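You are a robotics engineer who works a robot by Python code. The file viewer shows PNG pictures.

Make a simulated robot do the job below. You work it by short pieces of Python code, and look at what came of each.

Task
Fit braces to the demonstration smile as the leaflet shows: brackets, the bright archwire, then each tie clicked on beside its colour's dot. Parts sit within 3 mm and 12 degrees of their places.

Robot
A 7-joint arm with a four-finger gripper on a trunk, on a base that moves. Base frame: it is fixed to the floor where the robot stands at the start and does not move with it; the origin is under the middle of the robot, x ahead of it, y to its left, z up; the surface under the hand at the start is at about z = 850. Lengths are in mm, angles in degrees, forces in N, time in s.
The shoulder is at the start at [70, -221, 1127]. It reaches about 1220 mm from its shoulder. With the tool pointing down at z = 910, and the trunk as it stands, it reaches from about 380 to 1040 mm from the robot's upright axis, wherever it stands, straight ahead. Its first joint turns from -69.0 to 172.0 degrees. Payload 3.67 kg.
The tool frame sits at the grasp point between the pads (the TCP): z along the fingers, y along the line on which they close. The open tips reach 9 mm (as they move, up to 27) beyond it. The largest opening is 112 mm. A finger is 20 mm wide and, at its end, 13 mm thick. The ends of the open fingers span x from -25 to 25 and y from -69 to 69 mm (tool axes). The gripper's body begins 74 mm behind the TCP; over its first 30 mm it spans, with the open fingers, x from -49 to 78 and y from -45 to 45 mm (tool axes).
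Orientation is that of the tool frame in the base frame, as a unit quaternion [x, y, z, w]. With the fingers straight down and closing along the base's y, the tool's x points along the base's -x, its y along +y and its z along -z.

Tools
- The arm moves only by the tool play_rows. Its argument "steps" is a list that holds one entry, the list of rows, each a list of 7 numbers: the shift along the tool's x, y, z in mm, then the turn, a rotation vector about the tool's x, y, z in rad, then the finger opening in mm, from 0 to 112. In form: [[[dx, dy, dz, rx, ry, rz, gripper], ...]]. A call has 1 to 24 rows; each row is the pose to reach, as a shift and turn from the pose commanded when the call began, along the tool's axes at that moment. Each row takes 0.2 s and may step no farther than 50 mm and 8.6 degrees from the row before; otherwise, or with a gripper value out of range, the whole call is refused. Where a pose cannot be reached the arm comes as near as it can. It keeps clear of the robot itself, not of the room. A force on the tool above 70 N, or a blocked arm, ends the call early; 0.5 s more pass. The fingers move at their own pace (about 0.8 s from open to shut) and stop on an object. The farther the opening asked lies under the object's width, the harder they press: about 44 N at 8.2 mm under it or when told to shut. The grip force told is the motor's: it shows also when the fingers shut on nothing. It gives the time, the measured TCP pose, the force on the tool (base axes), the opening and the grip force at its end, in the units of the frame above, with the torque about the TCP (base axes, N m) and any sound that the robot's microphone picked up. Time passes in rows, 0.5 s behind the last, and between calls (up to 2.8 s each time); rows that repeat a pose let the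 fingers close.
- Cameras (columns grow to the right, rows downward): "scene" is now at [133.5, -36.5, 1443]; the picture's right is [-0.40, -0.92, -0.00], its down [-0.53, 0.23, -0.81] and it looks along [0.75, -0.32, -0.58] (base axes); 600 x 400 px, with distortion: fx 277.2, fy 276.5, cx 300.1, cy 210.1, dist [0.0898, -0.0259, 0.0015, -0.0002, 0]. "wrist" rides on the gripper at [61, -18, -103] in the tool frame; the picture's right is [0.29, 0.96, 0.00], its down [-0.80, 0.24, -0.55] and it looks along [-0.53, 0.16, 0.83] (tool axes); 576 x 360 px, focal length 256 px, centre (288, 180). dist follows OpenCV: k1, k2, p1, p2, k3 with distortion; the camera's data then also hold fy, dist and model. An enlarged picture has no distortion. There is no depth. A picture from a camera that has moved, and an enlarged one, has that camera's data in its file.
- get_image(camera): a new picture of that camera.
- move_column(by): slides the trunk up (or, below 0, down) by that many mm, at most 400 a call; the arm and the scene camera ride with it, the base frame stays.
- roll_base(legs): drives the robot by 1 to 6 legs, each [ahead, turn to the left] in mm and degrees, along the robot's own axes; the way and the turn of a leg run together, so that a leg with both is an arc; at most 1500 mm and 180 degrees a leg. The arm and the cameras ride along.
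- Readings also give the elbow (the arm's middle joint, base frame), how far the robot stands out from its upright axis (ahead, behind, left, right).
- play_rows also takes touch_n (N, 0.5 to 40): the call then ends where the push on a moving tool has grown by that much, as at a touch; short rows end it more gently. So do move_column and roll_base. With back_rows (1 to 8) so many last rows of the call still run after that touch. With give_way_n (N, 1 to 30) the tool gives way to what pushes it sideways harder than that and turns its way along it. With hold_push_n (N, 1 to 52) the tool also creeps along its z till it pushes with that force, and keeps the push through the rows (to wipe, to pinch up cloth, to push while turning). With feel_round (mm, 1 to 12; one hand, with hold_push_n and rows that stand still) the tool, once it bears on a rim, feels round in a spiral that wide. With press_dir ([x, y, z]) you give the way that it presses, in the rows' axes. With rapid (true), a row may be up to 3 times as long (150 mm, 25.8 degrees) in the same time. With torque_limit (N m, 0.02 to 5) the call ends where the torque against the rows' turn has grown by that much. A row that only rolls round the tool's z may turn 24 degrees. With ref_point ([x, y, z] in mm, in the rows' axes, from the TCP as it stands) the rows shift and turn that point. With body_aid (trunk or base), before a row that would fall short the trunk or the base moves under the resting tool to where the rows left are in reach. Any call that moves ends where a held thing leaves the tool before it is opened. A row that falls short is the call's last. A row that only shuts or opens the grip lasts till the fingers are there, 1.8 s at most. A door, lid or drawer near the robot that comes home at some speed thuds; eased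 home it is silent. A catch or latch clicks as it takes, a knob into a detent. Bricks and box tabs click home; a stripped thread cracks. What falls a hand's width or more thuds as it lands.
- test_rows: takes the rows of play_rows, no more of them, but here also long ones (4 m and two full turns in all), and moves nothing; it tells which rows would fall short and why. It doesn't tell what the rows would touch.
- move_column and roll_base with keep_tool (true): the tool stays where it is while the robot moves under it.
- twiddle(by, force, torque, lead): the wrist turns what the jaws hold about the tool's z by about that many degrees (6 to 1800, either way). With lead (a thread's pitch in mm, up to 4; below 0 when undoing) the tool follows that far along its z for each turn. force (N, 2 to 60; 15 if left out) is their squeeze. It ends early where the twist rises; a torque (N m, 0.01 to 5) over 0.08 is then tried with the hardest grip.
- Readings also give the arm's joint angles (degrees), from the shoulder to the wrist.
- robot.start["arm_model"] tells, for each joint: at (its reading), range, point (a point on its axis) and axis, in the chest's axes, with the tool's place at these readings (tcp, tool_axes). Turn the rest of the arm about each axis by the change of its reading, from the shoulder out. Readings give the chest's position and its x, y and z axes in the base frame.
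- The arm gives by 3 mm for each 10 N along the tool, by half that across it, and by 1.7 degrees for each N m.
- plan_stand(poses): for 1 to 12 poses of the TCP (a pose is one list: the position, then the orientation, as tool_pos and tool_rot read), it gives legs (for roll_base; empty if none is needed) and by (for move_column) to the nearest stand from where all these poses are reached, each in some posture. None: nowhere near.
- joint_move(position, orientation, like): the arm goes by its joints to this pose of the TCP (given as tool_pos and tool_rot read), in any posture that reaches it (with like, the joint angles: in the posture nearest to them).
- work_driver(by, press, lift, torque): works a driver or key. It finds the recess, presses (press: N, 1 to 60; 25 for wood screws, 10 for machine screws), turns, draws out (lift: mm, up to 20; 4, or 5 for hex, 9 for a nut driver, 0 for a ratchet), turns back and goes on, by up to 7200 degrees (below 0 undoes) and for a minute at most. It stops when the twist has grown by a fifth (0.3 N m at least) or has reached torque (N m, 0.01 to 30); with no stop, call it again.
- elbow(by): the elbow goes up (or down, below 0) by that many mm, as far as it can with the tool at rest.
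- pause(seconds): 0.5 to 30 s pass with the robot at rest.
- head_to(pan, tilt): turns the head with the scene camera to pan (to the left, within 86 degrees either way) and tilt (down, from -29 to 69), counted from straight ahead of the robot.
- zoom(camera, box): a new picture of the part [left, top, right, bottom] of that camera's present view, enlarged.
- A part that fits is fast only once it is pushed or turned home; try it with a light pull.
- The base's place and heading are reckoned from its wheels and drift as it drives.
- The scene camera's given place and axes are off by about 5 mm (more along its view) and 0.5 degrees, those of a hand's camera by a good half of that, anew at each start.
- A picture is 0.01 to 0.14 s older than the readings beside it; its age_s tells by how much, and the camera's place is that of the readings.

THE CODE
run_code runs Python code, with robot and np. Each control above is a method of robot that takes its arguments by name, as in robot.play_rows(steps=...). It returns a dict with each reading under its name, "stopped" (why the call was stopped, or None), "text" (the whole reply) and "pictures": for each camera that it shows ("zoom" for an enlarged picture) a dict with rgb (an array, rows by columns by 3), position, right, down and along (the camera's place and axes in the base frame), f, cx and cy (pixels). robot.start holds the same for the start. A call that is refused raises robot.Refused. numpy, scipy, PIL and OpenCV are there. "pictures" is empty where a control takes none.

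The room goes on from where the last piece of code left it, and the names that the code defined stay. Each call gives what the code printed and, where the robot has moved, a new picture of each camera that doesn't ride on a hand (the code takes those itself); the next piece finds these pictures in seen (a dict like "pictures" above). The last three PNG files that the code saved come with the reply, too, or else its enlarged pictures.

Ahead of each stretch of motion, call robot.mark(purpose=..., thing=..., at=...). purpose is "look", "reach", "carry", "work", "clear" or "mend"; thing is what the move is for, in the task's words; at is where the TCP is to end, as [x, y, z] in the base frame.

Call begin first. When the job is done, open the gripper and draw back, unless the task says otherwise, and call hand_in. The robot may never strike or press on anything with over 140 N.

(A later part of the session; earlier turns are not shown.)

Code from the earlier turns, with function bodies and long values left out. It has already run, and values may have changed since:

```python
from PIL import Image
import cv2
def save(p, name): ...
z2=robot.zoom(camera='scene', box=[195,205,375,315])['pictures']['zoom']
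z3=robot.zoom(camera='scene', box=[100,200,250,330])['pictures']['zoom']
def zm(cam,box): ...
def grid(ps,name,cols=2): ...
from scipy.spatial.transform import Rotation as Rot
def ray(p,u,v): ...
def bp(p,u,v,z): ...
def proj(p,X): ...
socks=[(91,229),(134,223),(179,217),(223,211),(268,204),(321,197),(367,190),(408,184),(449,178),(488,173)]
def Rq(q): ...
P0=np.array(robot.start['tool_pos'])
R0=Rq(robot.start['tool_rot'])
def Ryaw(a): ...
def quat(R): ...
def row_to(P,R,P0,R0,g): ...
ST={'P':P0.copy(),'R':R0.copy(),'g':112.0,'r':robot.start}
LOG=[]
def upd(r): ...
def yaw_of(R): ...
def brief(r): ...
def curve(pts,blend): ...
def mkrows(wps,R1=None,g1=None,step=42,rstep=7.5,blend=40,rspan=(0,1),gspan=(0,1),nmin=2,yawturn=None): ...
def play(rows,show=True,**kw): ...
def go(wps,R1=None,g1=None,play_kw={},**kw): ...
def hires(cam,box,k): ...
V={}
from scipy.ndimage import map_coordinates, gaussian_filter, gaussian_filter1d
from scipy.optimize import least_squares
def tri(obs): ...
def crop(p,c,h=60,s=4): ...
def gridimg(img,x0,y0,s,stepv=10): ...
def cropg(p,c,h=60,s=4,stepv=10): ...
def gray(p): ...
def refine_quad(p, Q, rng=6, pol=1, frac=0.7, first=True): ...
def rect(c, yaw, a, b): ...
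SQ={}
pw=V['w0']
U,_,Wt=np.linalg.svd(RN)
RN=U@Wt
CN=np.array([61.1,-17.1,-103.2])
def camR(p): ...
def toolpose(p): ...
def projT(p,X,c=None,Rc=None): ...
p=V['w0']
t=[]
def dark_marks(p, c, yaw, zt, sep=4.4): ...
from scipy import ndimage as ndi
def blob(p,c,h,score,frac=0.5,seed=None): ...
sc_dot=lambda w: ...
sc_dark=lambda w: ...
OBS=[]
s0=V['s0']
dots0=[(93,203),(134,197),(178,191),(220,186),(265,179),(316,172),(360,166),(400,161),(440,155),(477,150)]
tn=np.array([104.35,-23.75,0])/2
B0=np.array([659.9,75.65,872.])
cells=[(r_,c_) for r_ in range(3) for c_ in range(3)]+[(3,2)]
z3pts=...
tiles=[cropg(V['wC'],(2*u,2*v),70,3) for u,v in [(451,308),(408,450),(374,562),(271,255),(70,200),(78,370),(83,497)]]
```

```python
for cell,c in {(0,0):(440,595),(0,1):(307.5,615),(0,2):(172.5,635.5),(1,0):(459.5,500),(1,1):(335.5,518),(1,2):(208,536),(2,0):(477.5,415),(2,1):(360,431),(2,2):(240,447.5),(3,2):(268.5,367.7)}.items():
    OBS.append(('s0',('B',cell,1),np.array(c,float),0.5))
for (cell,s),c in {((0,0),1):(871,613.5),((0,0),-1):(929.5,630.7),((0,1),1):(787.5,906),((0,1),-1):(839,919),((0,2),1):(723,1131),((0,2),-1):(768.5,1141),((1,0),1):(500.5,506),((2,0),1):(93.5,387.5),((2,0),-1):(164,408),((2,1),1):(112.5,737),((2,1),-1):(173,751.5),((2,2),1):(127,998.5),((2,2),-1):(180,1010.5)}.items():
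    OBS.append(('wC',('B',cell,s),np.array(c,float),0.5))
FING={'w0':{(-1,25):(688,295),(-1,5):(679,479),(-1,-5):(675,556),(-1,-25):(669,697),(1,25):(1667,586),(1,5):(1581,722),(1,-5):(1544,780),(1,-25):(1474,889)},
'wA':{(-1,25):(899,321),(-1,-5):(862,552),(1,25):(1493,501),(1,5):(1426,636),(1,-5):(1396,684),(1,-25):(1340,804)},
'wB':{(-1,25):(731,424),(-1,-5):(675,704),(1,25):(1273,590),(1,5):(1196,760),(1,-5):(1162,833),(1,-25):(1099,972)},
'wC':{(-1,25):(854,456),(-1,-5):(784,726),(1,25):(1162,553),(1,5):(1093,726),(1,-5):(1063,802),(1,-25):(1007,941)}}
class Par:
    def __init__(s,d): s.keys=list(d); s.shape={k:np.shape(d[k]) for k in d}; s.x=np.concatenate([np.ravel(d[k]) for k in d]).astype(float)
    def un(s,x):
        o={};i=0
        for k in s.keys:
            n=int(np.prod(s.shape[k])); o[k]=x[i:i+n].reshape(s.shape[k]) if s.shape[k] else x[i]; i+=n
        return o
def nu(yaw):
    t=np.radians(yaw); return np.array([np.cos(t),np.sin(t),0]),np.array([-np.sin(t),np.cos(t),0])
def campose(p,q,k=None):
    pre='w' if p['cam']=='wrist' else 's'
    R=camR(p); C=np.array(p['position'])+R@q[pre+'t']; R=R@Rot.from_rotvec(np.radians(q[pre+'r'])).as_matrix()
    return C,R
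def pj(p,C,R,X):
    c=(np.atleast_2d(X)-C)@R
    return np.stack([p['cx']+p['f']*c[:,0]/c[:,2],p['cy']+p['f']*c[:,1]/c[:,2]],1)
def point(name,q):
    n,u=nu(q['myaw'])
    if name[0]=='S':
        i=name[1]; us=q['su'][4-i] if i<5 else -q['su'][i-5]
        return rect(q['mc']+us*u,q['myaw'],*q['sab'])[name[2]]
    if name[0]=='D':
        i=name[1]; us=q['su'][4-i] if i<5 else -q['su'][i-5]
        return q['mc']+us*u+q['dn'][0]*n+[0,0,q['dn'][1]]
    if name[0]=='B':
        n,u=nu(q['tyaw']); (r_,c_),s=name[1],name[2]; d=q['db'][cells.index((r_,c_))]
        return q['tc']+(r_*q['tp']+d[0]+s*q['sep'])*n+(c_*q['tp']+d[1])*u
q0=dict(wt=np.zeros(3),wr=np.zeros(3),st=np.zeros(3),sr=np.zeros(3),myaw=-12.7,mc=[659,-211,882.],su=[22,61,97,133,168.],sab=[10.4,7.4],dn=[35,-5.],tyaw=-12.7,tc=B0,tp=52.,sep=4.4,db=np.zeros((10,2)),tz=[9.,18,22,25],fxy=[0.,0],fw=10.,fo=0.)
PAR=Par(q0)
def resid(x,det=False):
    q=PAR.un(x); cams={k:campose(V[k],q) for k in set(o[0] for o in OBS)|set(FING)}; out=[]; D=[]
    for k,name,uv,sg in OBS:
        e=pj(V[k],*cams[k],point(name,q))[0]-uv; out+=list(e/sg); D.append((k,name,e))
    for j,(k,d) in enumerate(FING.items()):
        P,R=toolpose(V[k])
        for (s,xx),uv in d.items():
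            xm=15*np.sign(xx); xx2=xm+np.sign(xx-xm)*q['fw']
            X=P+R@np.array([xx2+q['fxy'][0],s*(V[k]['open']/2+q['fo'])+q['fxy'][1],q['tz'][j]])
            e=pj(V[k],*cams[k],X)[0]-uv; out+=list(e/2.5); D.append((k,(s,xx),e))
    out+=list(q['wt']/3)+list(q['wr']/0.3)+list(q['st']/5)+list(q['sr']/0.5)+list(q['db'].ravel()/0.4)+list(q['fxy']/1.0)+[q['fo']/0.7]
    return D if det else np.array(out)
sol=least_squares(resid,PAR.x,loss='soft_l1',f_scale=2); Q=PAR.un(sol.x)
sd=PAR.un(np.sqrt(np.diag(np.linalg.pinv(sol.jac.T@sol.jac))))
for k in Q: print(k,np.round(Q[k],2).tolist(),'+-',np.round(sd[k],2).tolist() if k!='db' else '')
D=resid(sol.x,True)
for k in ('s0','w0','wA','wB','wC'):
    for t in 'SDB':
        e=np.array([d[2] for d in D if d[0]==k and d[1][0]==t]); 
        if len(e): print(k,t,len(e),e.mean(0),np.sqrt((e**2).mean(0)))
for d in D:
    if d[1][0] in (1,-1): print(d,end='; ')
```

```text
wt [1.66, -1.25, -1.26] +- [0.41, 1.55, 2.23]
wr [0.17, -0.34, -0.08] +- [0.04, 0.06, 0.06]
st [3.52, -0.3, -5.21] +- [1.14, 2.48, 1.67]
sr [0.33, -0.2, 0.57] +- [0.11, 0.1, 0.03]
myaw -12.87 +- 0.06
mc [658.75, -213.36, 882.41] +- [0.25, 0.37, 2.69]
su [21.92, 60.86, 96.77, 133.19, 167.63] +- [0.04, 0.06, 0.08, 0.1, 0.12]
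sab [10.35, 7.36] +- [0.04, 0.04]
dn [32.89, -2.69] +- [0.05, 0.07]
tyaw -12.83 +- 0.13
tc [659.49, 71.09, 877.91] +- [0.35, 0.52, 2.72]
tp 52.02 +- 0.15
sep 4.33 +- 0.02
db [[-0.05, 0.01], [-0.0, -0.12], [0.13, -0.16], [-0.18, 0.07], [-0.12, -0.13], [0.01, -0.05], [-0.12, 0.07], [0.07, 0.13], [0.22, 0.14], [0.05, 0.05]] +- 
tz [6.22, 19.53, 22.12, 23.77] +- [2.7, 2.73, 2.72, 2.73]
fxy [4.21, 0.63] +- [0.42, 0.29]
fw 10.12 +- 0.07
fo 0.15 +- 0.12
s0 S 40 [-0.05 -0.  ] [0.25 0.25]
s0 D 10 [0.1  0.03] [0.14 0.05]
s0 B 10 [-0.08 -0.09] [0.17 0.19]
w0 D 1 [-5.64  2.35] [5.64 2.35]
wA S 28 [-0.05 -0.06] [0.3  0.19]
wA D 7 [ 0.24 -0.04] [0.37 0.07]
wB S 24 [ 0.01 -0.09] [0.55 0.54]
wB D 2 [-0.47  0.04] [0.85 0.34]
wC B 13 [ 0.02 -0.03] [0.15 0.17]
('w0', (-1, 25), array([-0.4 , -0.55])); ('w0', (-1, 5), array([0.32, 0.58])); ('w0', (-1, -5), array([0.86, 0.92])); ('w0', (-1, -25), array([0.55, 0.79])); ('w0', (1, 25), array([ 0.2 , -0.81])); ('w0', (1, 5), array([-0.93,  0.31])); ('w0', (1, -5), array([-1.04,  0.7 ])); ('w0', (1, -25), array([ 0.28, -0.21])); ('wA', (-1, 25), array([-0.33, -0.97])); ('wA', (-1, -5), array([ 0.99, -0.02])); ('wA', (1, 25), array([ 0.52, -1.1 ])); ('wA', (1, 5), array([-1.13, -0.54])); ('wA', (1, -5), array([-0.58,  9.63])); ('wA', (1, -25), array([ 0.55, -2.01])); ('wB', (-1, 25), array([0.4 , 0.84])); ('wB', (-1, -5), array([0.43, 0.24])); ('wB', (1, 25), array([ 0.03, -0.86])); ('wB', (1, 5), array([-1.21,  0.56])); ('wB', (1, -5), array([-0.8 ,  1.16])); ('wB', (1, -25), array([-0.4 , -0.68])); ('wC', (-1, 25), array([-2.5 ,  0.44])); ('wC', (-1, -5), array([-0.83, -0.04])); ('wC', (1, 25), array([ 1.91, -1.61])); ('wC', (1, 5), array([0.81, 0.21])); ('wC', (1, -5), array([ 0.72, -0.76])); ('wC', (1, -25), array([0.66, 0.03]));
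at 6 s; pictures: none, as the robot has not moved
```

```python
FING['wA'][(1,-5)]=(1396,695)
WV=['w0','wA','wB','wC']
q0=dict(Q); q0.pop('fxy'); q0['vt']=np.zeros((4,3)); q0['vr']=np.zeros((4,3))
PAR=Par(q0)
def resid(x,det=False):
    q=PAR.un(x); cams0={k:campose(V[k],q) for k in WV+['s0']}; cams=dict(cams0); out=[]; D=[]
    for j,k in enumerate(WV):
        P,_=toolpose(V[k]); dR=Rot.from_rotvec(np.radians(q['vr'][j])).as_matrix()
        cams[k]=(P+q['vt'][j]+dR@(cams0[k][0]-P),dR@cams0[k][1])
    for k,name,uv,sg in OBS:
        e=pj(V[k],*cams[k],point(name,q))[0]-uv; out+=list(e/sg); D.append((k,name,e))
    for j,(k,d) in enumerate(FING.items()):
        P,R=toolpose(V[k])
        for (s,xx),uv in d.items():
            xm=15*np.sign(xx); xx2=xm+np.sign(xx-xm)*q['fw']
            X=P+R@np.array([xx2,s*(V[k]['open']/2+q['fo']),q['tz'][j]])
            e=pj(V[k],*cams0[k],X)[0]-uv; out+=list(e/1.5); D.append((k,(s,xx),e))
    out+=list(q['wt']/4)+list(q['wr']/0.3)+list(q['st']/5)+list(q['sr']/0.5)+list(q['db'].ravel()/0.2)+[q['fo']/0.7,(q['tz'][3]-26.4)/0.3]+list(q['vt'].ravel()/0.8)+list(q['vr'].ravel()/0.1)
    return D if det else np.array(out)
sol=least_squares(resid,PAR.x,loss='soft_l1',f_scale=2); Q=PAR.un(sol.x)
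sd=PAR.un(np.sqrt(np.diag(np.linalg.pinv(sol.jac.T@sol.jac))))
for k in Q: print(k,np.round(Q[k],2).tolist(),'+-',np.round(sd[k],2).tolist() if k not in('db','vt','vr') else '')
D=resid(sol.x,True)
for k in ('s0','w0','wA','wB','wC'):
    for t in 'SDB':
        e=np.array([d[2] for d in D if d[0]==k and d[1][0]==t]); 
        if len(e): print(k,t,len(e),e.mean(0),np.sqrt((e**2).mean(0)))
print('cam in tool',CN+RN@Q['wt'])
```

```text
wt [-0.88, 0.48, 3.14] +- [0.26, 0.27, 0.39]
wr [0.16, -0.05, -0.07] +- [0.07, 0.1, 0.05]
st [-1.15, -0.07, -4.26] +- [1.38, 1.63, 1.51]
sr [0.2, -0.18, 0.43] +- [0.11, 0.09, 0.05]
myaw -12.73 +- 0.08
mc [660.89, -209.77, 879.27] +- [0.65, 0.5, 0.84]
su [22.02, 61.02, 97.01, 133.5, 168.0] +- [0.06, 0.14, 0.22, 0.29, 0.37]
sab [10.38, 7.38] +- [0.05, 0.04]
dn [32.98, -2.83] +- [0.09, 0.08]
tyaw -12.75 +- 0.1
tc [660.69, 75.2, 874.96] +- [0.74, 0.85, 1.02]
tp 51.92 +- 0.18
sep 4.32 +- 0.03
db [[0.02, -0.02], [-0.02, -0.04], [0.03, -0.02], [-0.03, 0.03], [-0.03, -0.05], [-0.01, 0.03], [-0.05, 0.03], [0.03, 0.04], [0.06, -0.02], [0.01, 0.01]] +- 
tz [8.81, 21.86, 24.74, 26.4] +- [0.37, 0.38, 0.37, 0.3]
fw 10.09 +- 0.04
fo 0.14 +- 0.07
vt [[-0.01, 0.06, 0.03], [-0.71, 0.55, -0.52], [0.88, -0.66, 0.49], [-0.05, -0.02, -0.06]] +- 
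vr [[0.01, -0.0, 0.0], [0.01, -0.01, -0.02], [-0.03, -0.04, 0.05], [0.01, 0.05, 0.03]] +- 
s0 S 40 [-0.02 -0.04] [0.24 0.25]
s0 D 10 [0.03 0.05] [0.05 0.08]
s0 B 10 [-0. -0.] [0.12 0.14]
w0 D 1 [0. 0.] [0. 0.]
wA S 28 [-0.01 -0.03] [0.18 0.16]
wA D 7 [0.02 0.04] [0.03 0.05]
wB S 24 [ 0.15 -0.04] [0.61 0.46]
wB D 2 [-0.06  0.02] [0.12 0.02]
wC B 13 [0. 0.] [0.09 0.16]
cam in tool [  58.8   -17.33 -100.85]
at 6 s; pictures: none, as the robot has not moved
```

```python
CAL={k:np.array(Q[k]) for k in ('wt','wr','st','sr')}
def cal(p):
    C,R=campose(p,CAL); o=dict(p); o.update(position=C,right=R[:,0],down=R[:,1],along=R[:,2]); return o
CT=CN+RN@CAL['wt']; RT=RN@Rot.from_rotvec(np.radians(CAL['wr'])).as_matrix()
c=cal(V['wC']); n_,u_=nu(-12.74)
Bc=lambda cell:Q['tc']+cell[0]*Q['tp']*n_+cell[1]*Q['tp']*u_
def onplane(p,uv,X0,nrm):
    o,d=ray(p,*uv); return o+d*((X0-o)@nrm)/(d@nrm)
def loc(X,X0): return np.array([(X-X0)@n_,(X-X0)@u_,X[2]])
X0=Bc((2,0))
for nm,uv in dict(top_in=(149.5,351),top_out=(176,358),ch_out=(189,359),mid=(209,351),base=(223,346),slotfloor=(165,339),slotfloor2=(139.5,331),ch_in=(145.5,346.5),ch_in2=(117.5,338),base2=(114,313.5)).items():
    print(nm,loc(onplane(c,uv,X0-7*u_,u_),X0))
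X0=Bc((0,2))
for nm,uv in dict(base=(724.5,1063.5),base2=(796.5,1080),floor=(749,1083.5),floor2=(767,1088),top=(722,1102),top2=(787,1116)).items():
    print(nm,loc(onplane(c,uv,X0-7*u_,u_),X0))
X0=Bc((0,0))
for nm,uv in dict(a=(871.5,566.5),b=(847.5,653.5),c=(954,591.5),d=(927.5,676)).items(): print(nm,loc(bp(c,*uv,X0[2]),X0))
# commanded chain
Pc=np.array([462.8,-570.5,1094.3]);Rc=R0.copy(); prev=(P0,R0)
for l,(T,y) in zip(LOG,(([570,-410,1030],220),([648,-200,985],257.5),([657,70,945],257.5))):
    Pc=Pc+Rc@(prev[1].T@(np.array(T)-prev[0])); Rc=Rc@(prev[1].T@Ryaw(y)); prev=(np.array(l['tool_pos']),Rq(l['tool_rot']))
    print(Pc,yaw_of(Rc),np.degrees(Rc[:2,2]))
cs=cal(V['sC'])
grid([cropg(V['sC'],(510,500),30,8),cropg(V['sC'],(98,560),30,8),cropg(V['wC'],(1125,468),40,6)],'a.png',3)
```

```text
top_in [ -3.06  -7.   875.83]
top_out [ -6.1   -7.   875.51]
ch_out [ -7.18  -7.   874.45]
mid [ -7.15  -7.   869.1 ]
base [ -7.24  -7.   865.42]
slotfloor [ -1.87  -7.   869.55]
slotfloor2 [  1.36  -7.   869.4 ]
ch_in [ -1.97  -7.   874.61]
ch_in2 [  1.43  -7.   874.54]
base2 [  6.52  -7.   865.5 ]
base [  7.17  -7.   864.83]
base2 [ -6.68  -7.   864.8 ]
floor [  1.97  -7.   868.7 ]
floor2 [ -1.46  -7.   868.8 ]
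top [  6.1  -7.  875.1]
top2 [ -5.94  -7.   874.93]
a [  6.15  -6.55 874.96]
b [  6.1    6.82 874.96]
c [ -5.84  -6.47 874.96]
d [ -5.91   6.78 874.96]
[ 570.6 -409.4 1031.6] 220.0 [0. 0.]
[ 648.75 -199.83  986.2 ] 257.62190416638094 [0. 0.]
[655.55  69.22 947.29] 257.62356768040445 [0.25 0.05]
at 6 s; pictures: a.png
```

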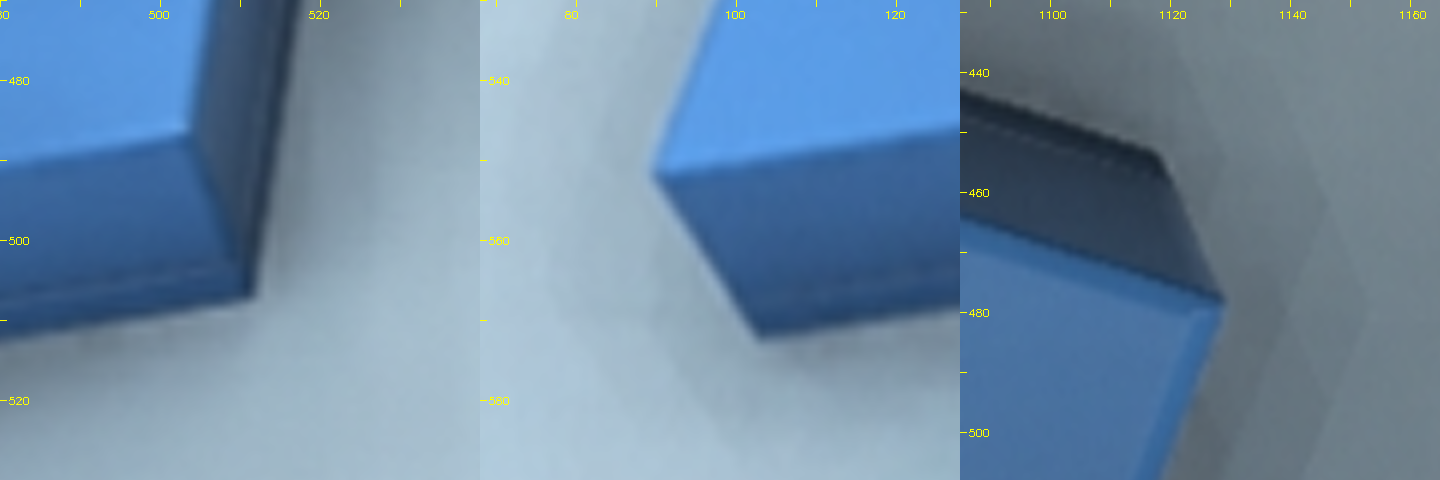

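```python
Xc=bp(c,1129,478,865); print('tray corner',Xc,'table',onplane(c,(1118,453.5),Xc,u_))
ST['P']=Pc.copy(); ST['R']=Rc.copy()
def campick():
    return robot.get_image(camera='wrist')['pictures']['wrist']
def upd(r,rows=None):
    ST['r']=r; w=campick(); Pm,Rm=toolpose(w); ST['Pm']=Pm; ST['Rm']=Rm
    if rows is not None and not r['stopped']:
        l=np.array(rows[-1]); ST['P']=ST['P']+ST['R']@l[:3]; ST['R']=ST['R']@Rot.from_rotvec(l[3:6]).as_matrix()
    else:
        ST['P']=Pm.copy(); ST['R']=Rm.copy()
    d={k:v for k,v in r.items() if k!='pictures'}; d.update(Pc=ST['P'].copy(),Rc=ST['R'].copy(),Pm=Pm,Rm=Rm); LOG.append(d)
    return r
def brief(r):
    extra=[l for l in r['text'].split('\n') if not l.startswith(('clock','tool_','contact_force','ft_torque','opening','grip_force','joint angles','elbow','trunk','robot x','stands','chest','head pan','joints allow'))]
    print('t',r['clock'],'cmd',ST['P'],'cam-cmd',ST['Pm']-ST['P'],'read-cmd',np.array(r['tool_pos'])-ST['P'],'yaw %.2f/%.2f'%(yaw_of(ST['R']),yaw_of(ST['Rm'])),'tilt',np.degrees(ST['R'][:2,2]),np.degrees(ST['Rm'][:2,2]),'\n   F',r['contact_force'],'T',r['ft_torque'],'open',r['opening'],'gf',r['grip_force'],'stop',r['stopped'],extra)
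def play(rows,show=True,**kw):
    r=robot.play_rows(steps=[rows],**kw); upd(r,rows); ST['g']=rows[-1][6]
    if show: brief(r)
    return r
YAW=270-12.74
RG=Ryaw(YAW)
Pv=toolpose(V['wC'])[0]+Q['vt'][3]
T=Bc((0,0))+15*u_; T[2]=894.5
Tc=T+(ST['P']-Pv)
print(T,Tc)
robot.mark(purpose='reach',thing='first bracket',at=Tc.tolist())
r=go([Tc+[0,0,22],Tc],Ryaw(YAW+0.15),24,step=16,blend=12,gspan=(0,0.6))
V['g0']=hires('wrist',[200,60,380,260],6)
save(V['g0'],'a.png')
save(hires('scene',[150,275,200,315],6),'b.png')
```

```text
tray corner [629.96  55.42 865.  ] table [630.05  55.4  851.65]
[664.    89.83 894.5 ] [664.27  90.1  894.1 ]
t 8.7 cmd [664.27  90.1  894.1 ] cam-cmd [ 1.04 -0.59 -0.5 ] read-cmd [ 1.53  1.5  -0.3 ] yaw 257.41/257.30 tilt [-0. -0.] [0.2  0.19] 
   F [0.4, 0.0, 0.5] T [-0.01, 0.0, 0.0] open 23.3 gf 0.2 stop None []
at 9 s; pictures: scene, a.png, b.png
```

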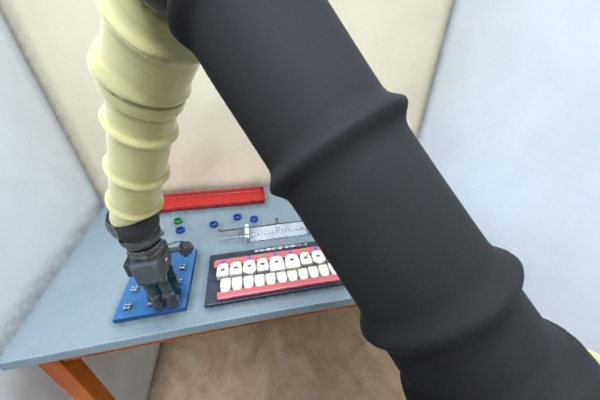

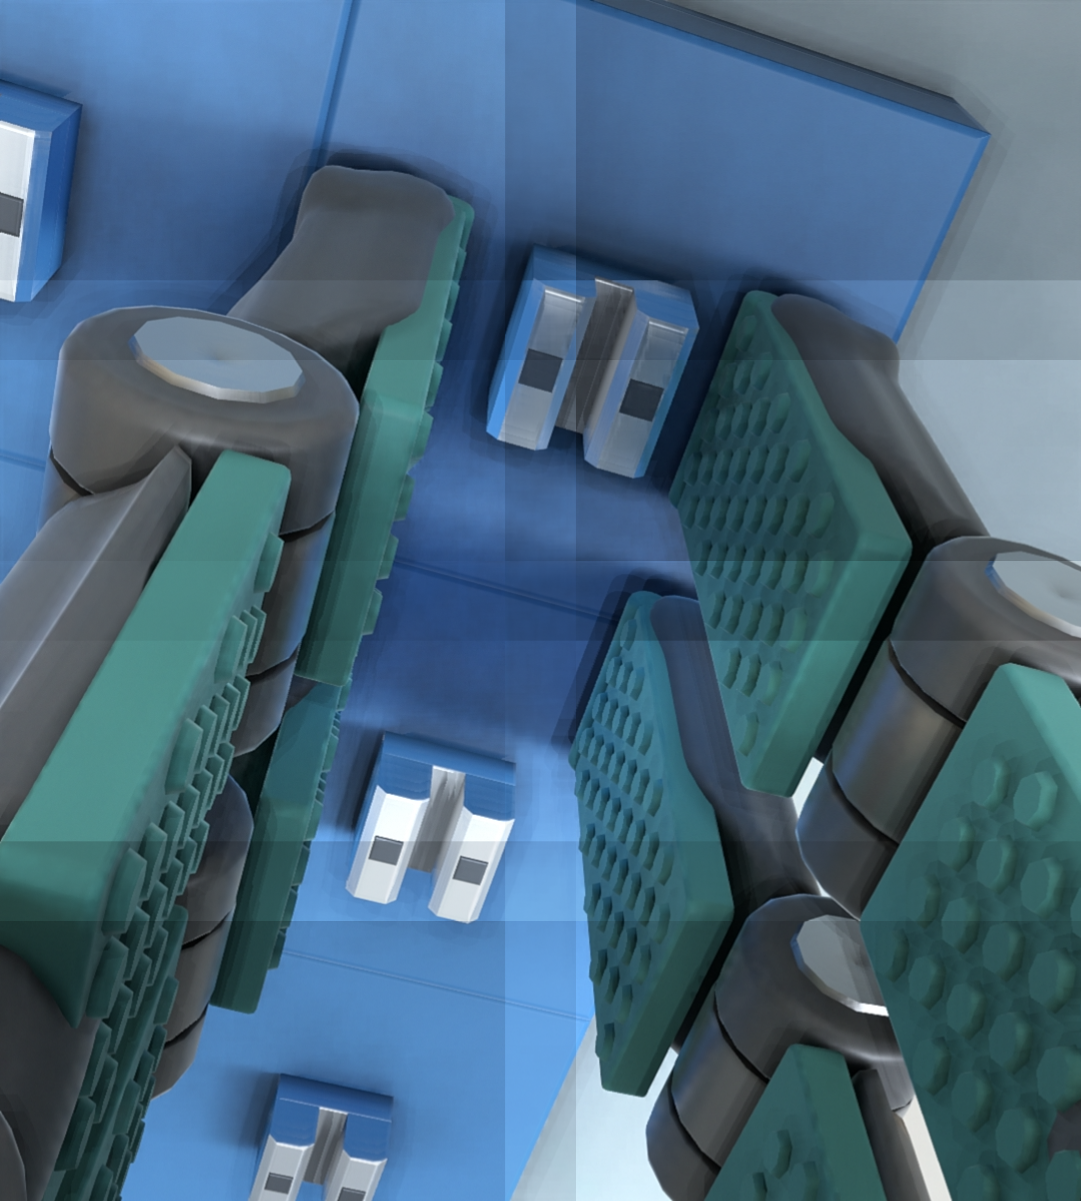

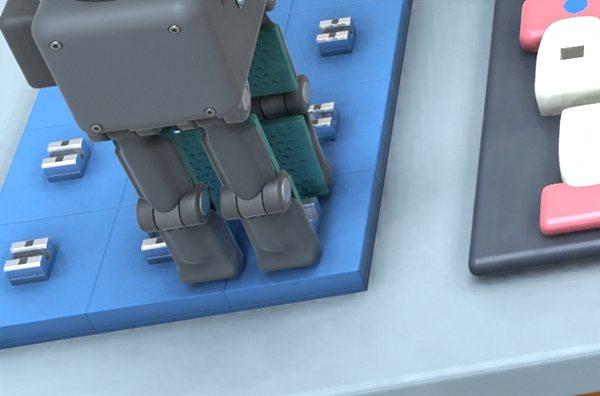

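```python
def pjT(p,P,R,X):
    return pj(p,P+R@CT,R@RT,X)
def localize(p,obs,sp=2.0,sr=0.1,verbose=True):
    Pm,Rm=toolpose(p)
    X=np.array([o[0] for o in obs]); U=np.array([o[1] for o in obs]); sg=np.array([o[2] for o in obs])[:,None]
    def f(x):
        R=Rot.from_rotvec(np.radians(x[3:])).as_matrix()@Rm
        return np.r_[((pjT(p,Pm+x[:3],R,X)-U)/sg).ravel(),x[:3]/sp,x[3:]/sr]
    s=least_squares(f,np.zeros(6),loss='soft_l1',f_scale=1.5); x=s.x
    P=Pm+x[:3]; R=Rot.from_rotvec(np.radians(x[3:])).as_matrix()@Rm
    if verbose: print('vis-cam',x,'vis-cmd',P-ST['P'],'n',len(obs),'rms px %.2f'%np.sqrt(((pjT(p,P,R,X)-U)**2).mean()),'sd',np.sqrt(np.diag(np.linalg.inv(s.jac.T@s.jac)))[:3])
    return P,R
def mark_quad(p,P,R,X,yaw,rng=10):
    Q0=pjT(p,P,R,rect(X,yaw,3.0,2.95))
    h=int(np.ptp(Q0,axis=0).max()*0.9)+6
    b=blob(p,Q0.mean(0),h+rng,sc_dark,seed=rng)
    return Q0,b
p=V['g0']; obs=[]
for cell,s,uv in (((0,0),1,(541,371)),((0,0),-1,(640,400)),((0,1),1,(385,850)),((0,1),-1,(470,870)),((0,2),1,(279,1183))):
    X=Bc(cell)+s*4.33*n_; Q0=pjT(p,*toolpose(p),rect(X,-12.74,3,2.95)); Q0+=np.array(uv)-Q0.mean(0)
    Q1,e=refine_quad(p,Q0,4,first=False); print(Q1.mean(0),e)
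    for j in range(4): obs.append((rect(X,-12.74,3,2.95)[j],Q1[j],1.0))
obs.append((Xc,(990,134),1.0))
P,R=localize(p,obs)
print('bracket top in tool',R.T@(Bc((0,0))-P), 'yaw',yaw_of(R))
print('finger check',pj(p,CT,RT,[[25.1,11.8,26.7],[25.1,-11.8,26.7],[-4.9,11.8,26.7],[-25.1,11.8,26.7]]))
```

```text
[539.9  370.08] 0.047420839567946266
[640.79 399.79] 0.08319812071998556
[385.53 849.93] 0.04697405955985123
[469.88 870.01] 0.047676943257623894
[ 278.22 1182.66] 0.05142919948074953
vis-cam [-0.44  0.79  0.55  0.01 -0.02  0.12] vis-cmd [0.6  0.21 0.05] n 21 rms px 0.40 sd [0.04 0.05 0.13]
bracket top in tool [15.73  0.84 19.12] yaw 257.4202422363508
finger check [[746.86 285.59]
 [475.44 202.59]
 [630.9  588.02]
 [566.15 756.88]]
at 9 s; pictures: none, as the robot has not moved
```

```python
r=play([[0,0.7,0,0,0,0,19],[0,0.7,0,0,0,0,8],[0,0.7,0,0,0,0,8]])
V['g1']=hires('wrist',[200,60,380,260],6)
save(V['g1'],'a.png')
```

```text
t 9.7 cmd [663.58  90.25 894.1 ] cam-cmd [ 1.82  1.45 -0.14] read-cmd [1.72 1.85 0.2 ] yaw 257.41/257.45 tilt [-0. -0.] [ 0.01 -0.31] 
   F [-0.6, 0.5, -0.3] T [0.01, 0.04, -0.02] open 14.2 gf 28.7 stop None ['mean force: [0.09, -0.56, 0.16]']
at 10 s; pictures: scene, a.png
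```

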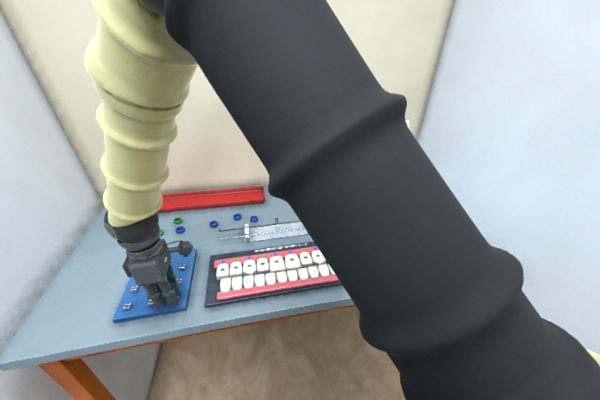

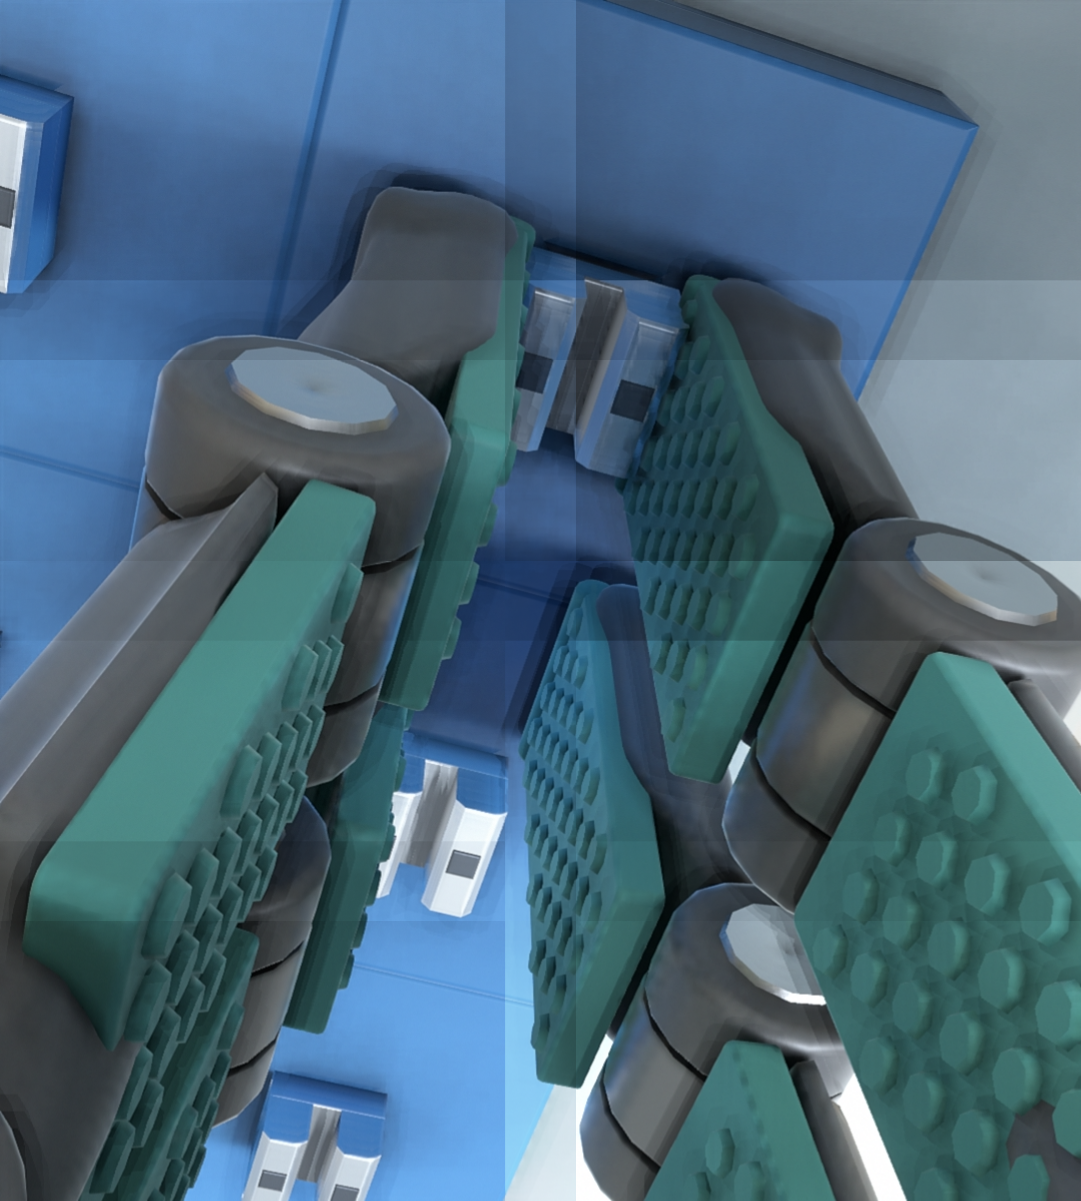

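```python
SU=[168,133.5,97,61,22,-22,-61,-97,-133.5,-168]
MC=np.array(Q['mc']); MYAW=-12.73
nm,um=nu(MYAW)
Sock=lambda i:MC+SU[i]*um
Dot=lambda i:Sock(i)+33*nm+np.array([0,0,-2.83])
H=Sock(9)+15*um; H[2]=926
robot.mark(purpose='carry',thing='bracket to the tenth tooth',at=[H[0],H[1],908.5])
P=ST['P']
rows=[[0,0,-3,0,0,0,8],[0,0,-9,0,0,0,8]]
sv=ST['P'].copy(); ST['P']=sv+[0,0,9]
rr=mkrows([[P[0],P[1],950],[H[0],H[1],950],H],Ryaw(YAW),8,step=46,blend=[40,30]); ST['P']=sv
rows+= [[a[0],a[1],a[2]-9]+a[3:] for a in rr]
print(len(rows))
r=play(rows)
V['h9']=hires('wrist',[150,0,400,280],6)
im=Image.fromarray(V['h9']['rgb']); im.resize((im.size[0]*2//3,im.size[1]*2//3),Image.LANCZOS).save('a.png')
V['s9']=hires('scene',[315,225,365,265],6); save(V['s9'],'b.png')
```

```text
18
t 13.9 cmd [ 627.18 -359.01  926.  ] cam-cmd [-0.47 -0.01 -0.22] read-cmd [ 0.62 -0.29 -0.3 ] yaw 257.26/257.36 tilt [-0.  0.] [ 0.07 -0.1 ] 
   F [0.6, 0.6, -0.4] T [0.02, 0.05, -0.01] open 14.2 gf 28.7 stop None []
at 14 s; pictures: scene, a.png, b.png
```

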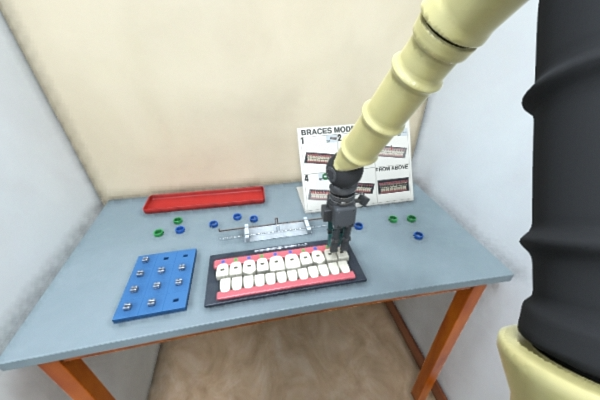

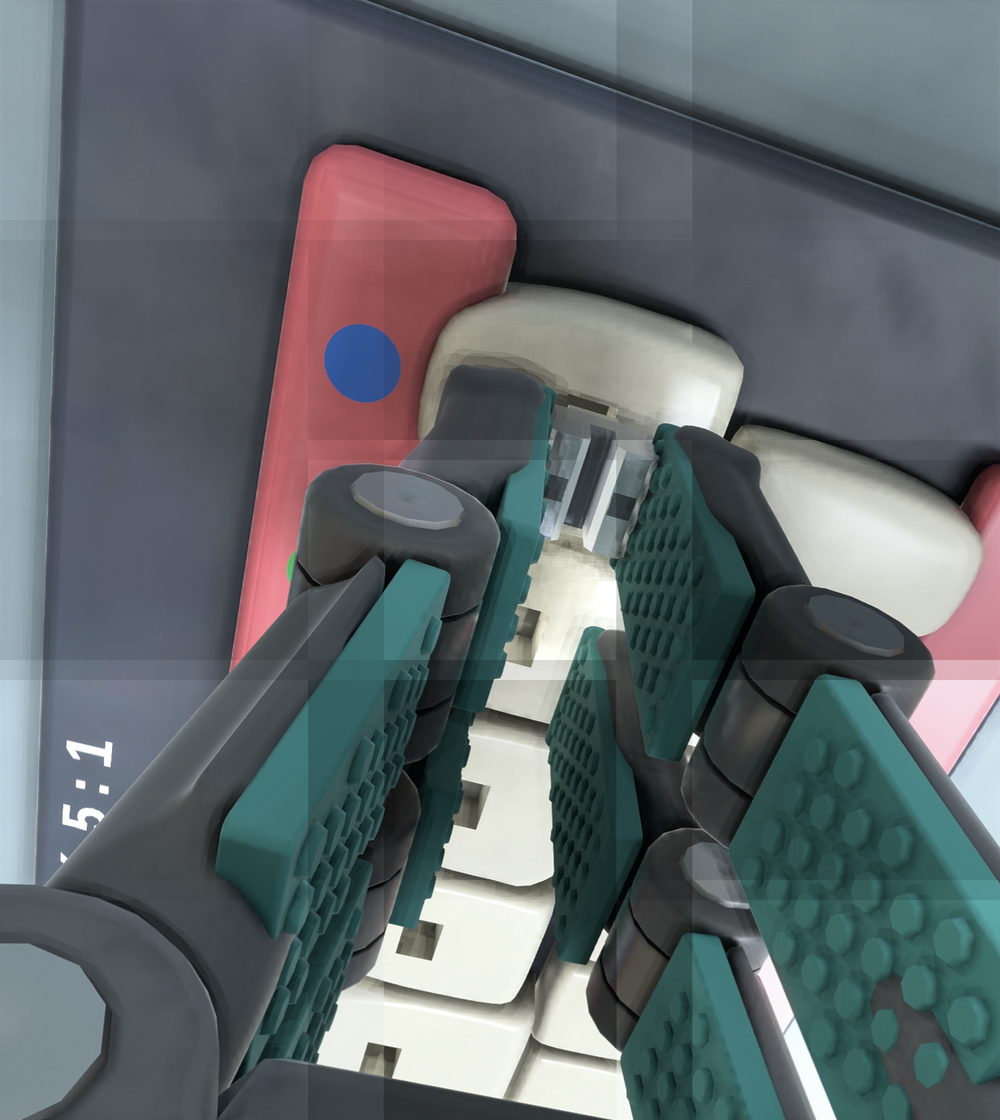

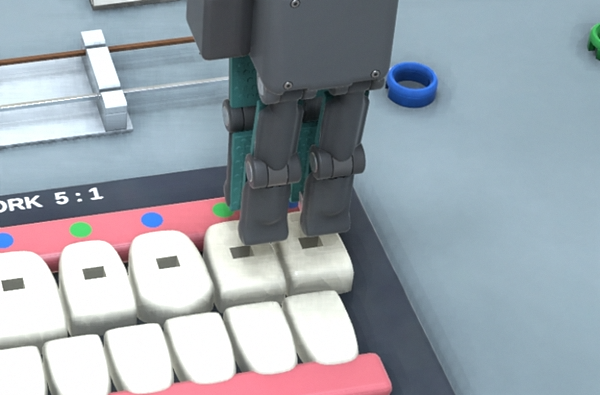

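```python
def seg_samples(A,B,out,n=8,m=0.12):
    t=np.linspace(m,1-m,n)[:,None]; X=A+(B-A)*t
    return X,np.tile((B-A)/np.linalg.norm(B-A),(n,1)),np.tile(out,(n,1))
def rect_samples(c,yaw,a,b,n=8):
    Qd=rect(c,yaw,a,b); o=[]
    for j in range(4):
        A,B=Qd[j],Qd[(j+1)%4]; out=(A+B)/2-np.array(c); o.append(seg_samples(A,B,out/np.linalg.norm(out),n))
    return [np.concatenate(x) for x in zip(*o)]
def circ_samples(c,r,n=32):
    a=np.arange(n)*2*np.pi/n; o=np.stack([np.cos(a),np.sin(a),0*a],1); return np.array(c)+r*o,np.stack([-np.sin(a),np.cos(a),0*a],1),o
def rgbf(p):
    if 'rgbf' not in p: p['rgbf']=gaussian_filter(p['rgb'].astype(np.float32),(0.8,0.8,0))
    return p['rgbf']
def profiles(p,pf,X,T,O,rng):
    U=pf(X); t=pf(X+0.1*T)-U; t/=np.linalg.norm(t,axis=1)[:,None]; N=np.stack([t[:,1],-t[:,0]],1)
    N*=np.sign(((pf(X+0.1*O)-U)*N).sum(1))[:,None]
    ds=np.arange(-rng-5,rng+5.01,0.5); I=rgbf(p); H,W=I.shape[:2]
    pr=0
    for w in (-1.5,0,1.5):
        XY=U[:,None,:]+w*t[:,None,:]+ds[None,:,None]*N[:,None,:]
        pr=pr+np.stack([map_coordinates(I[...,k],[XY[...,1],XY[...,0]],order=1,mode='nearest') for k in range(3)],-1)/3
    ok=(U[:,0]>rng+6)&(U[:,0]<W-rng-6)&(U[:,1]>rng+6)&(U[:,1]<H-rng-6)
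    return U,N,ds,pr,ok
def is_teal(c): return (c[1]>c[0]*1.18) and (c[1]>c[2]*0.93)
def find_edges(p,pf,X,T,O,kind,rng):
    U,N,ds,pr,ok=profiles(p,pf,X,T,O,rng); out=[]
    for j in np.where(ok)[0]:
        c=pr[j]; L=np.log(c.mean(1)+8)
        if kind=='dot': s=-(np.maximum(c[:,1],c[:,2])-c[:,0])/(c.sum(1)+30)*3
        elif kind=='any': s=L
        else: s=c.mean(1)/(c.mean(1).max()+1)
        g=np.gradient(s,0.5)
        if kind=='any': g=np.abs(g)
        cand=[k for k in range(10,len(g)-10) if g[k]>=g[k-1] and g[k]>g[k+1] and g[k]>0.025]
        good=[]
        for k in cand:
            ci,co=c[k-7],c[k+7]
            if kind=='sock':
                if co.min()<70 or (co.max()-co.min())>0.24*co.max() or is_teal(ci) or ci.mean()>0.9*co.mean() or co.mean()<0.85*c[k:].mean(1).max(): continue
            if kind=='dot':
                if not(co[0]>1.25*co[1] and co[0]>1.15*co[2] and max(ci[1],ci[2])>1.5*ci[0] and ci.max()>0.7*co.max()): continue
            if kind=='mark':
                if is_teal(ci) or is_teal(co) or ci.mean()>0.85*co.mean(): continue
            if kind=='any' and (is_teal(ci) or is_teal(co)): continue
            good.append(k)
        if not good: continue
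        k=max(good,key=lambda k:g[k]*np.exp(-0.5*(ds[k]/rng)**2))
        dk=0.5*(g[k-1]-g[k+1])/(g[k-1]-2*g[k]+g[k+1])
        out.append((X[j],N[j],U[j]+N[j]*(ds[k]+0.5*dk)))
    return out
def model_feats(empty=range(10),placed=()):
    F=[]
    for i in empty: F.append(('sock',rect_samples(Sock(i),MYAW,10.4,7.4)))
    for i in range(10): F.append(('dot',circ_samples(Dot(i),DOTR)))
    for i in placed:
        for s in (1,-1): F.append(('mark',rect_samples(Sock(i)+s*4.33*nm+[0,0,10],MYAW,3,2.95,4)))
    return F
DOTR=5.0
def loc_edges(p,F,P,R,rngs=(16,8,4),sp=1.5,sr=0.15,draw=None,verbose=True):
    P0_,R0_=P.copy(),R.copy(); x=np.zeros(6)
    pose=lambda x:(P0_+x[:3],Rot.from_rotvec(np.radians(x[3:])).as_matrix()@R0_)
    for rng in rngs:
        P,R=pose(x); pf=lambda X:pjT(p,P,R,X); E=[]; cnt=[]
        for kind,(X,T,O) in F:
            if ((X[0]-(P+R@CT))@(R@RT)[:,2])<40: continue
            e=find_edges(p,pf,X,T,O,kind,rng)
            if len(e)>=4: E+=e; cnt.append((kind[0],len(e)))
        X,N,U=[np.array(a) for a in zip(*E)]
        f=lambda x:np.r_[((pjT(p,*pose(x),X)-U)*N).sum(1)/1.0,x[:3]/sp,x[3:]/sr]
        s=least_squares(f,x,loss='cauchy',f_scale=max(1,rng/4)); x=s.x
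    P,R=pose(x); e=s.fun[:-6]
    if verbose: print('vis-prior',x,'feats',cnt,'mad %.2f inl %.2f'%(np.median(np.abs(e)),np.mean(np.abs(e)<1.5)),'sd',np.sqrt(np.diag(np.linalg.inv(s.jac.T@s.jac))))
    if draw is not None:
        for kind,(Xs,_,_) in F:
            for q in pjT(p,P,R,Xs):
                if np.abs(q).max()<5000: cv2.circle(draw,tuple(np.round(q).astype(int)),1,(255,0,0),-1)
        for q,ee in zip(U,e): cv2.circle(draw,tuple(np.round(q).astype(int)),1,(0,255,0) if abs(ee)<1.5 else (255,255,0),-1)
    return P,R
p=V['h9']; dr=p['rgb'].copy()
Pv,Rv=loc_edges(p,model_feats(range(9)),ST['P'],ST['R'],draw=dr)
Image.fromarray(dr[400:1680,400:1100]).save('a.png')
grid([cropg(p,(890,720),140,4,20)],'b.png',1)
```

```text
vis-prior [ 0.4  -0.47 -1.32  0.29  0.08  0.1 ] feats [('s', 25), ('s', 28), ('s', 19), ('s', 13), ('d', 5), ('d', 17)] mad 0.32 inl 0.93 sd [0.19 0.07 0.2  0.09 0.21 0.03]
at 14 s; pictures: a.png, b.png
```

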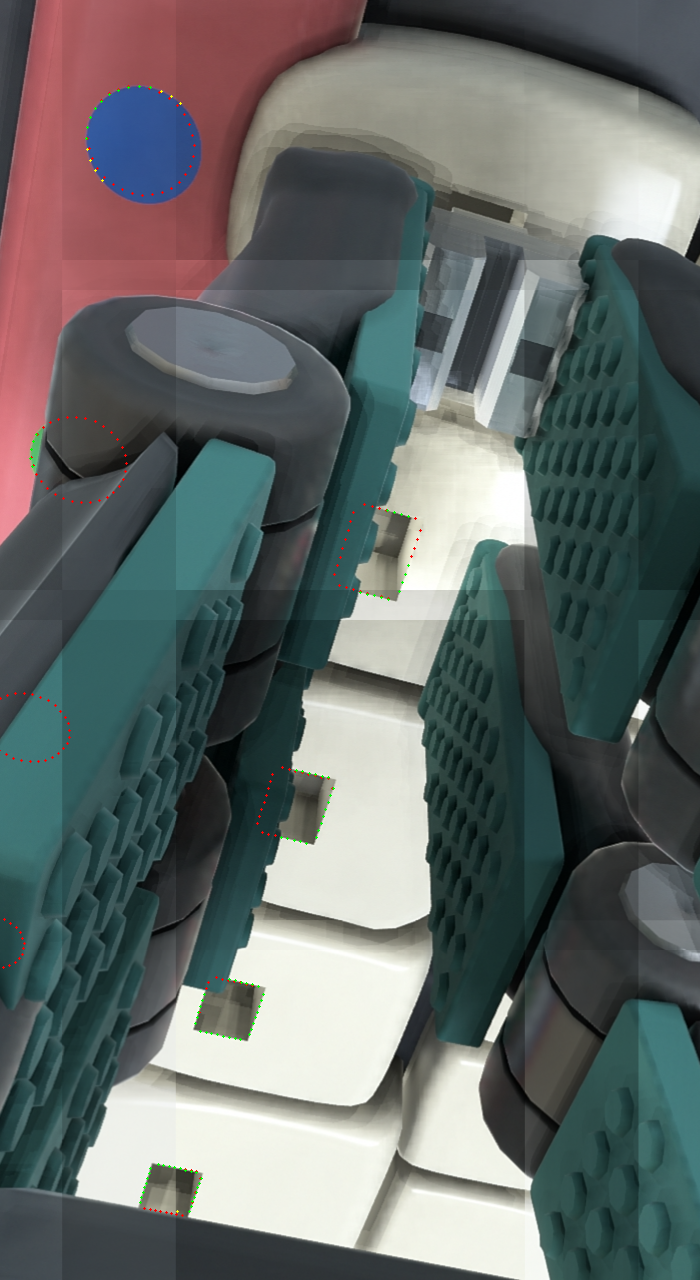

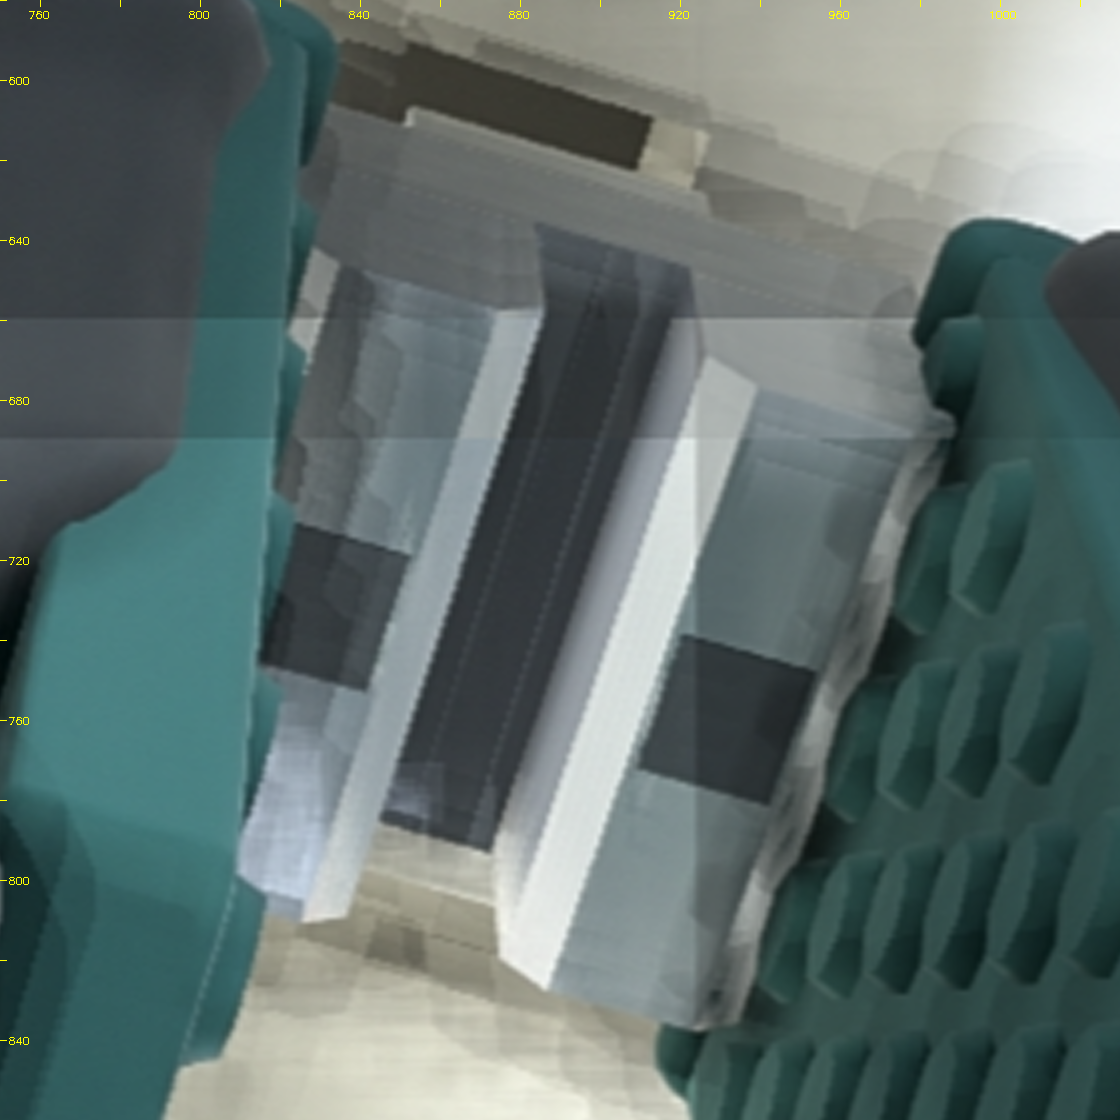

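```python
for DOTR in (5.2,5.4,5.5):
    Pv,Rv=loc_edges(p,model_feats(range(9)),ST['P'],ST['R'])
pts=[((1.5,2.85,0),(921,738.5)),((1.5,5.8,0),(954,748)),((-1.5,5.8,0),(942.5,781.5)),((-1.5,2.85,0),(909.5,772.5)),((1.5,-2.85,0),(853,718.5)),((-1.5,-2.85,0),(842,752.5)),
((7,-1.7,6),(884,635.5)),((7,1.7,6),(922.5,647)),((7,-1.7,1),(885.5,657)),((7,-2.7,0),(874,657.5)),((7,1.7,1),(926.5,669)),((7,2.7,0),(939,676.5)),((-7,2.7,0),(887,827)),((-7,1.7,1),(875,818)),((-7,-2.7,0),(826,810)),((-7,-1.7,1),(837,809))]
X=np.array([a for a,b in pts],float);U=np.array([b for a,b in pts])
def f(x): return np.r_[(pj(p,CT,RT,x[:3]+Rot.from_rotvec(np.radians(x[3:6])).apply(X))-U).ravel()/0.7,x[3:6]/np.array([0.5,3,0.5])]
s=least_squares(f,[15,0,19,0,0,0],loss='soft_l1'); print(s.x,np.sqrt(np.diag(np.linalg.inv(s.jac.T@s.jac)))); print(s.fun[:-3].reshape(-1,2)*0.7)
Rb=Rot.from_rotvec(np.radians(s.x[3:6])).as_matrix(); tb=s.x[:3]
for h in (6,7,8,9):
    o=[]
    for uv in ((853,607),(925,628)):
        d=RT@np.array([(uv[0]-p['cx'])/p['f'],(uv[1]-p['cy'])/p['f'],1]); oo=Rb.T@(CT-tb); d=Rb.T@d; o.append(oo+d*(10+h-oo[2])/d[2])
    print(h,o)
print('socket in tool',Rv.T@(Sock(9)-Pv)); print(pjT(p,Pv,Rv,rect(Sock(9),MYAW,10.4,7.4)))
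```

```text
vis-prior [ 0.53 -0.69 -0.69  0.13  0.2   0.15] feats [('s', 25), ('s', 28), ('s', 19), ('s', 13), ('d', 5), ('d', 28)] mad 0.32 inl 0.86 sd [0.3  0.06 0.16 0.09 0.33 0.03]
vis-prior [ 0.7  -0.95 -0.08  0.    0.35  0.19] feats [('s', 25), ('s', 28), ('s', 19), ('s', 13), ('d', 5), ('d', 32)] mad 0.29 inl 0.99 sd [0.25 0.04 0.15 0.07 0.27 0.02]
vis-prior [ 0.32 -0.95  0.24 -0.18 -0.02  0.15] feats [('s', 25), ('s', 28), ('s', 19), ('s', 13), ('d', 5), ('d', 32)] mad 0.38 inl 0.99 sd [0.14 0.04 0.17 0.07 0.14 0.02]
[14.84  0.36 20.75  0.2   2.24 -0.52] [0.14 0.06 0.43 0.46 0.51 0.2 ]
[[-1.87 -0.08]
 [-1.07 -0.1 ]
 [-1.17 -1.49]
 [-1.57 -1.73]
 [ 0.11  1.41]
 [ 0.7   0.23]
 [ 1.04 -0.21]
 [ 1.3  -0.46]
 [ 0.87 -0.14]
 [ 0.73  0.42]
 [-0.12 -0.61]
 [-0.3  -0.18]
 [-0.53  0.48]
 [ 0.14  1.27]
 [ 0.01  1.15]
 [ 0.31  0.03]]
6 [array([ 5.32, -3.94, 16.  ]), array([ 5.32,  2.81, 16.  ])]
7 [array([ 5.  , -3.83, 17.  ]), array([ 5.  ,  2.96, 17.  ])]
8 [array([ 4.68, -3.73, 18.  ]), array([ 4.68,  3.11, 18.  ])]
9 [array([ 4.36, -3.63, 19.  ]), array([ 4.36,  3.26, 19.  ])]
socket in tool [14.    0.61 47.01]
[[821.47 693.35]
 [892.56 714.41]
 [926.42 614.37]
 [852.95 591.72]]
at 14 s; pictures: none, as the robot has not moved
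```

```python
DOTR=5.4
grid([cropg(V['g0'],(590,360),140,4,20)],'a.png',1)
grid([cropg(V['g1'],(590,360),140,4,20)],'b.png',1)
print(V['g0']['cx'],V['g0']['cy'],V['g0']['f'],p['cx'],p['cy'],p['f'])
```

```text
528.6 720.9 1538.4 828.3000000000001 1080.0 1536.8
at 14 s; pictures: a.png, b.png
```

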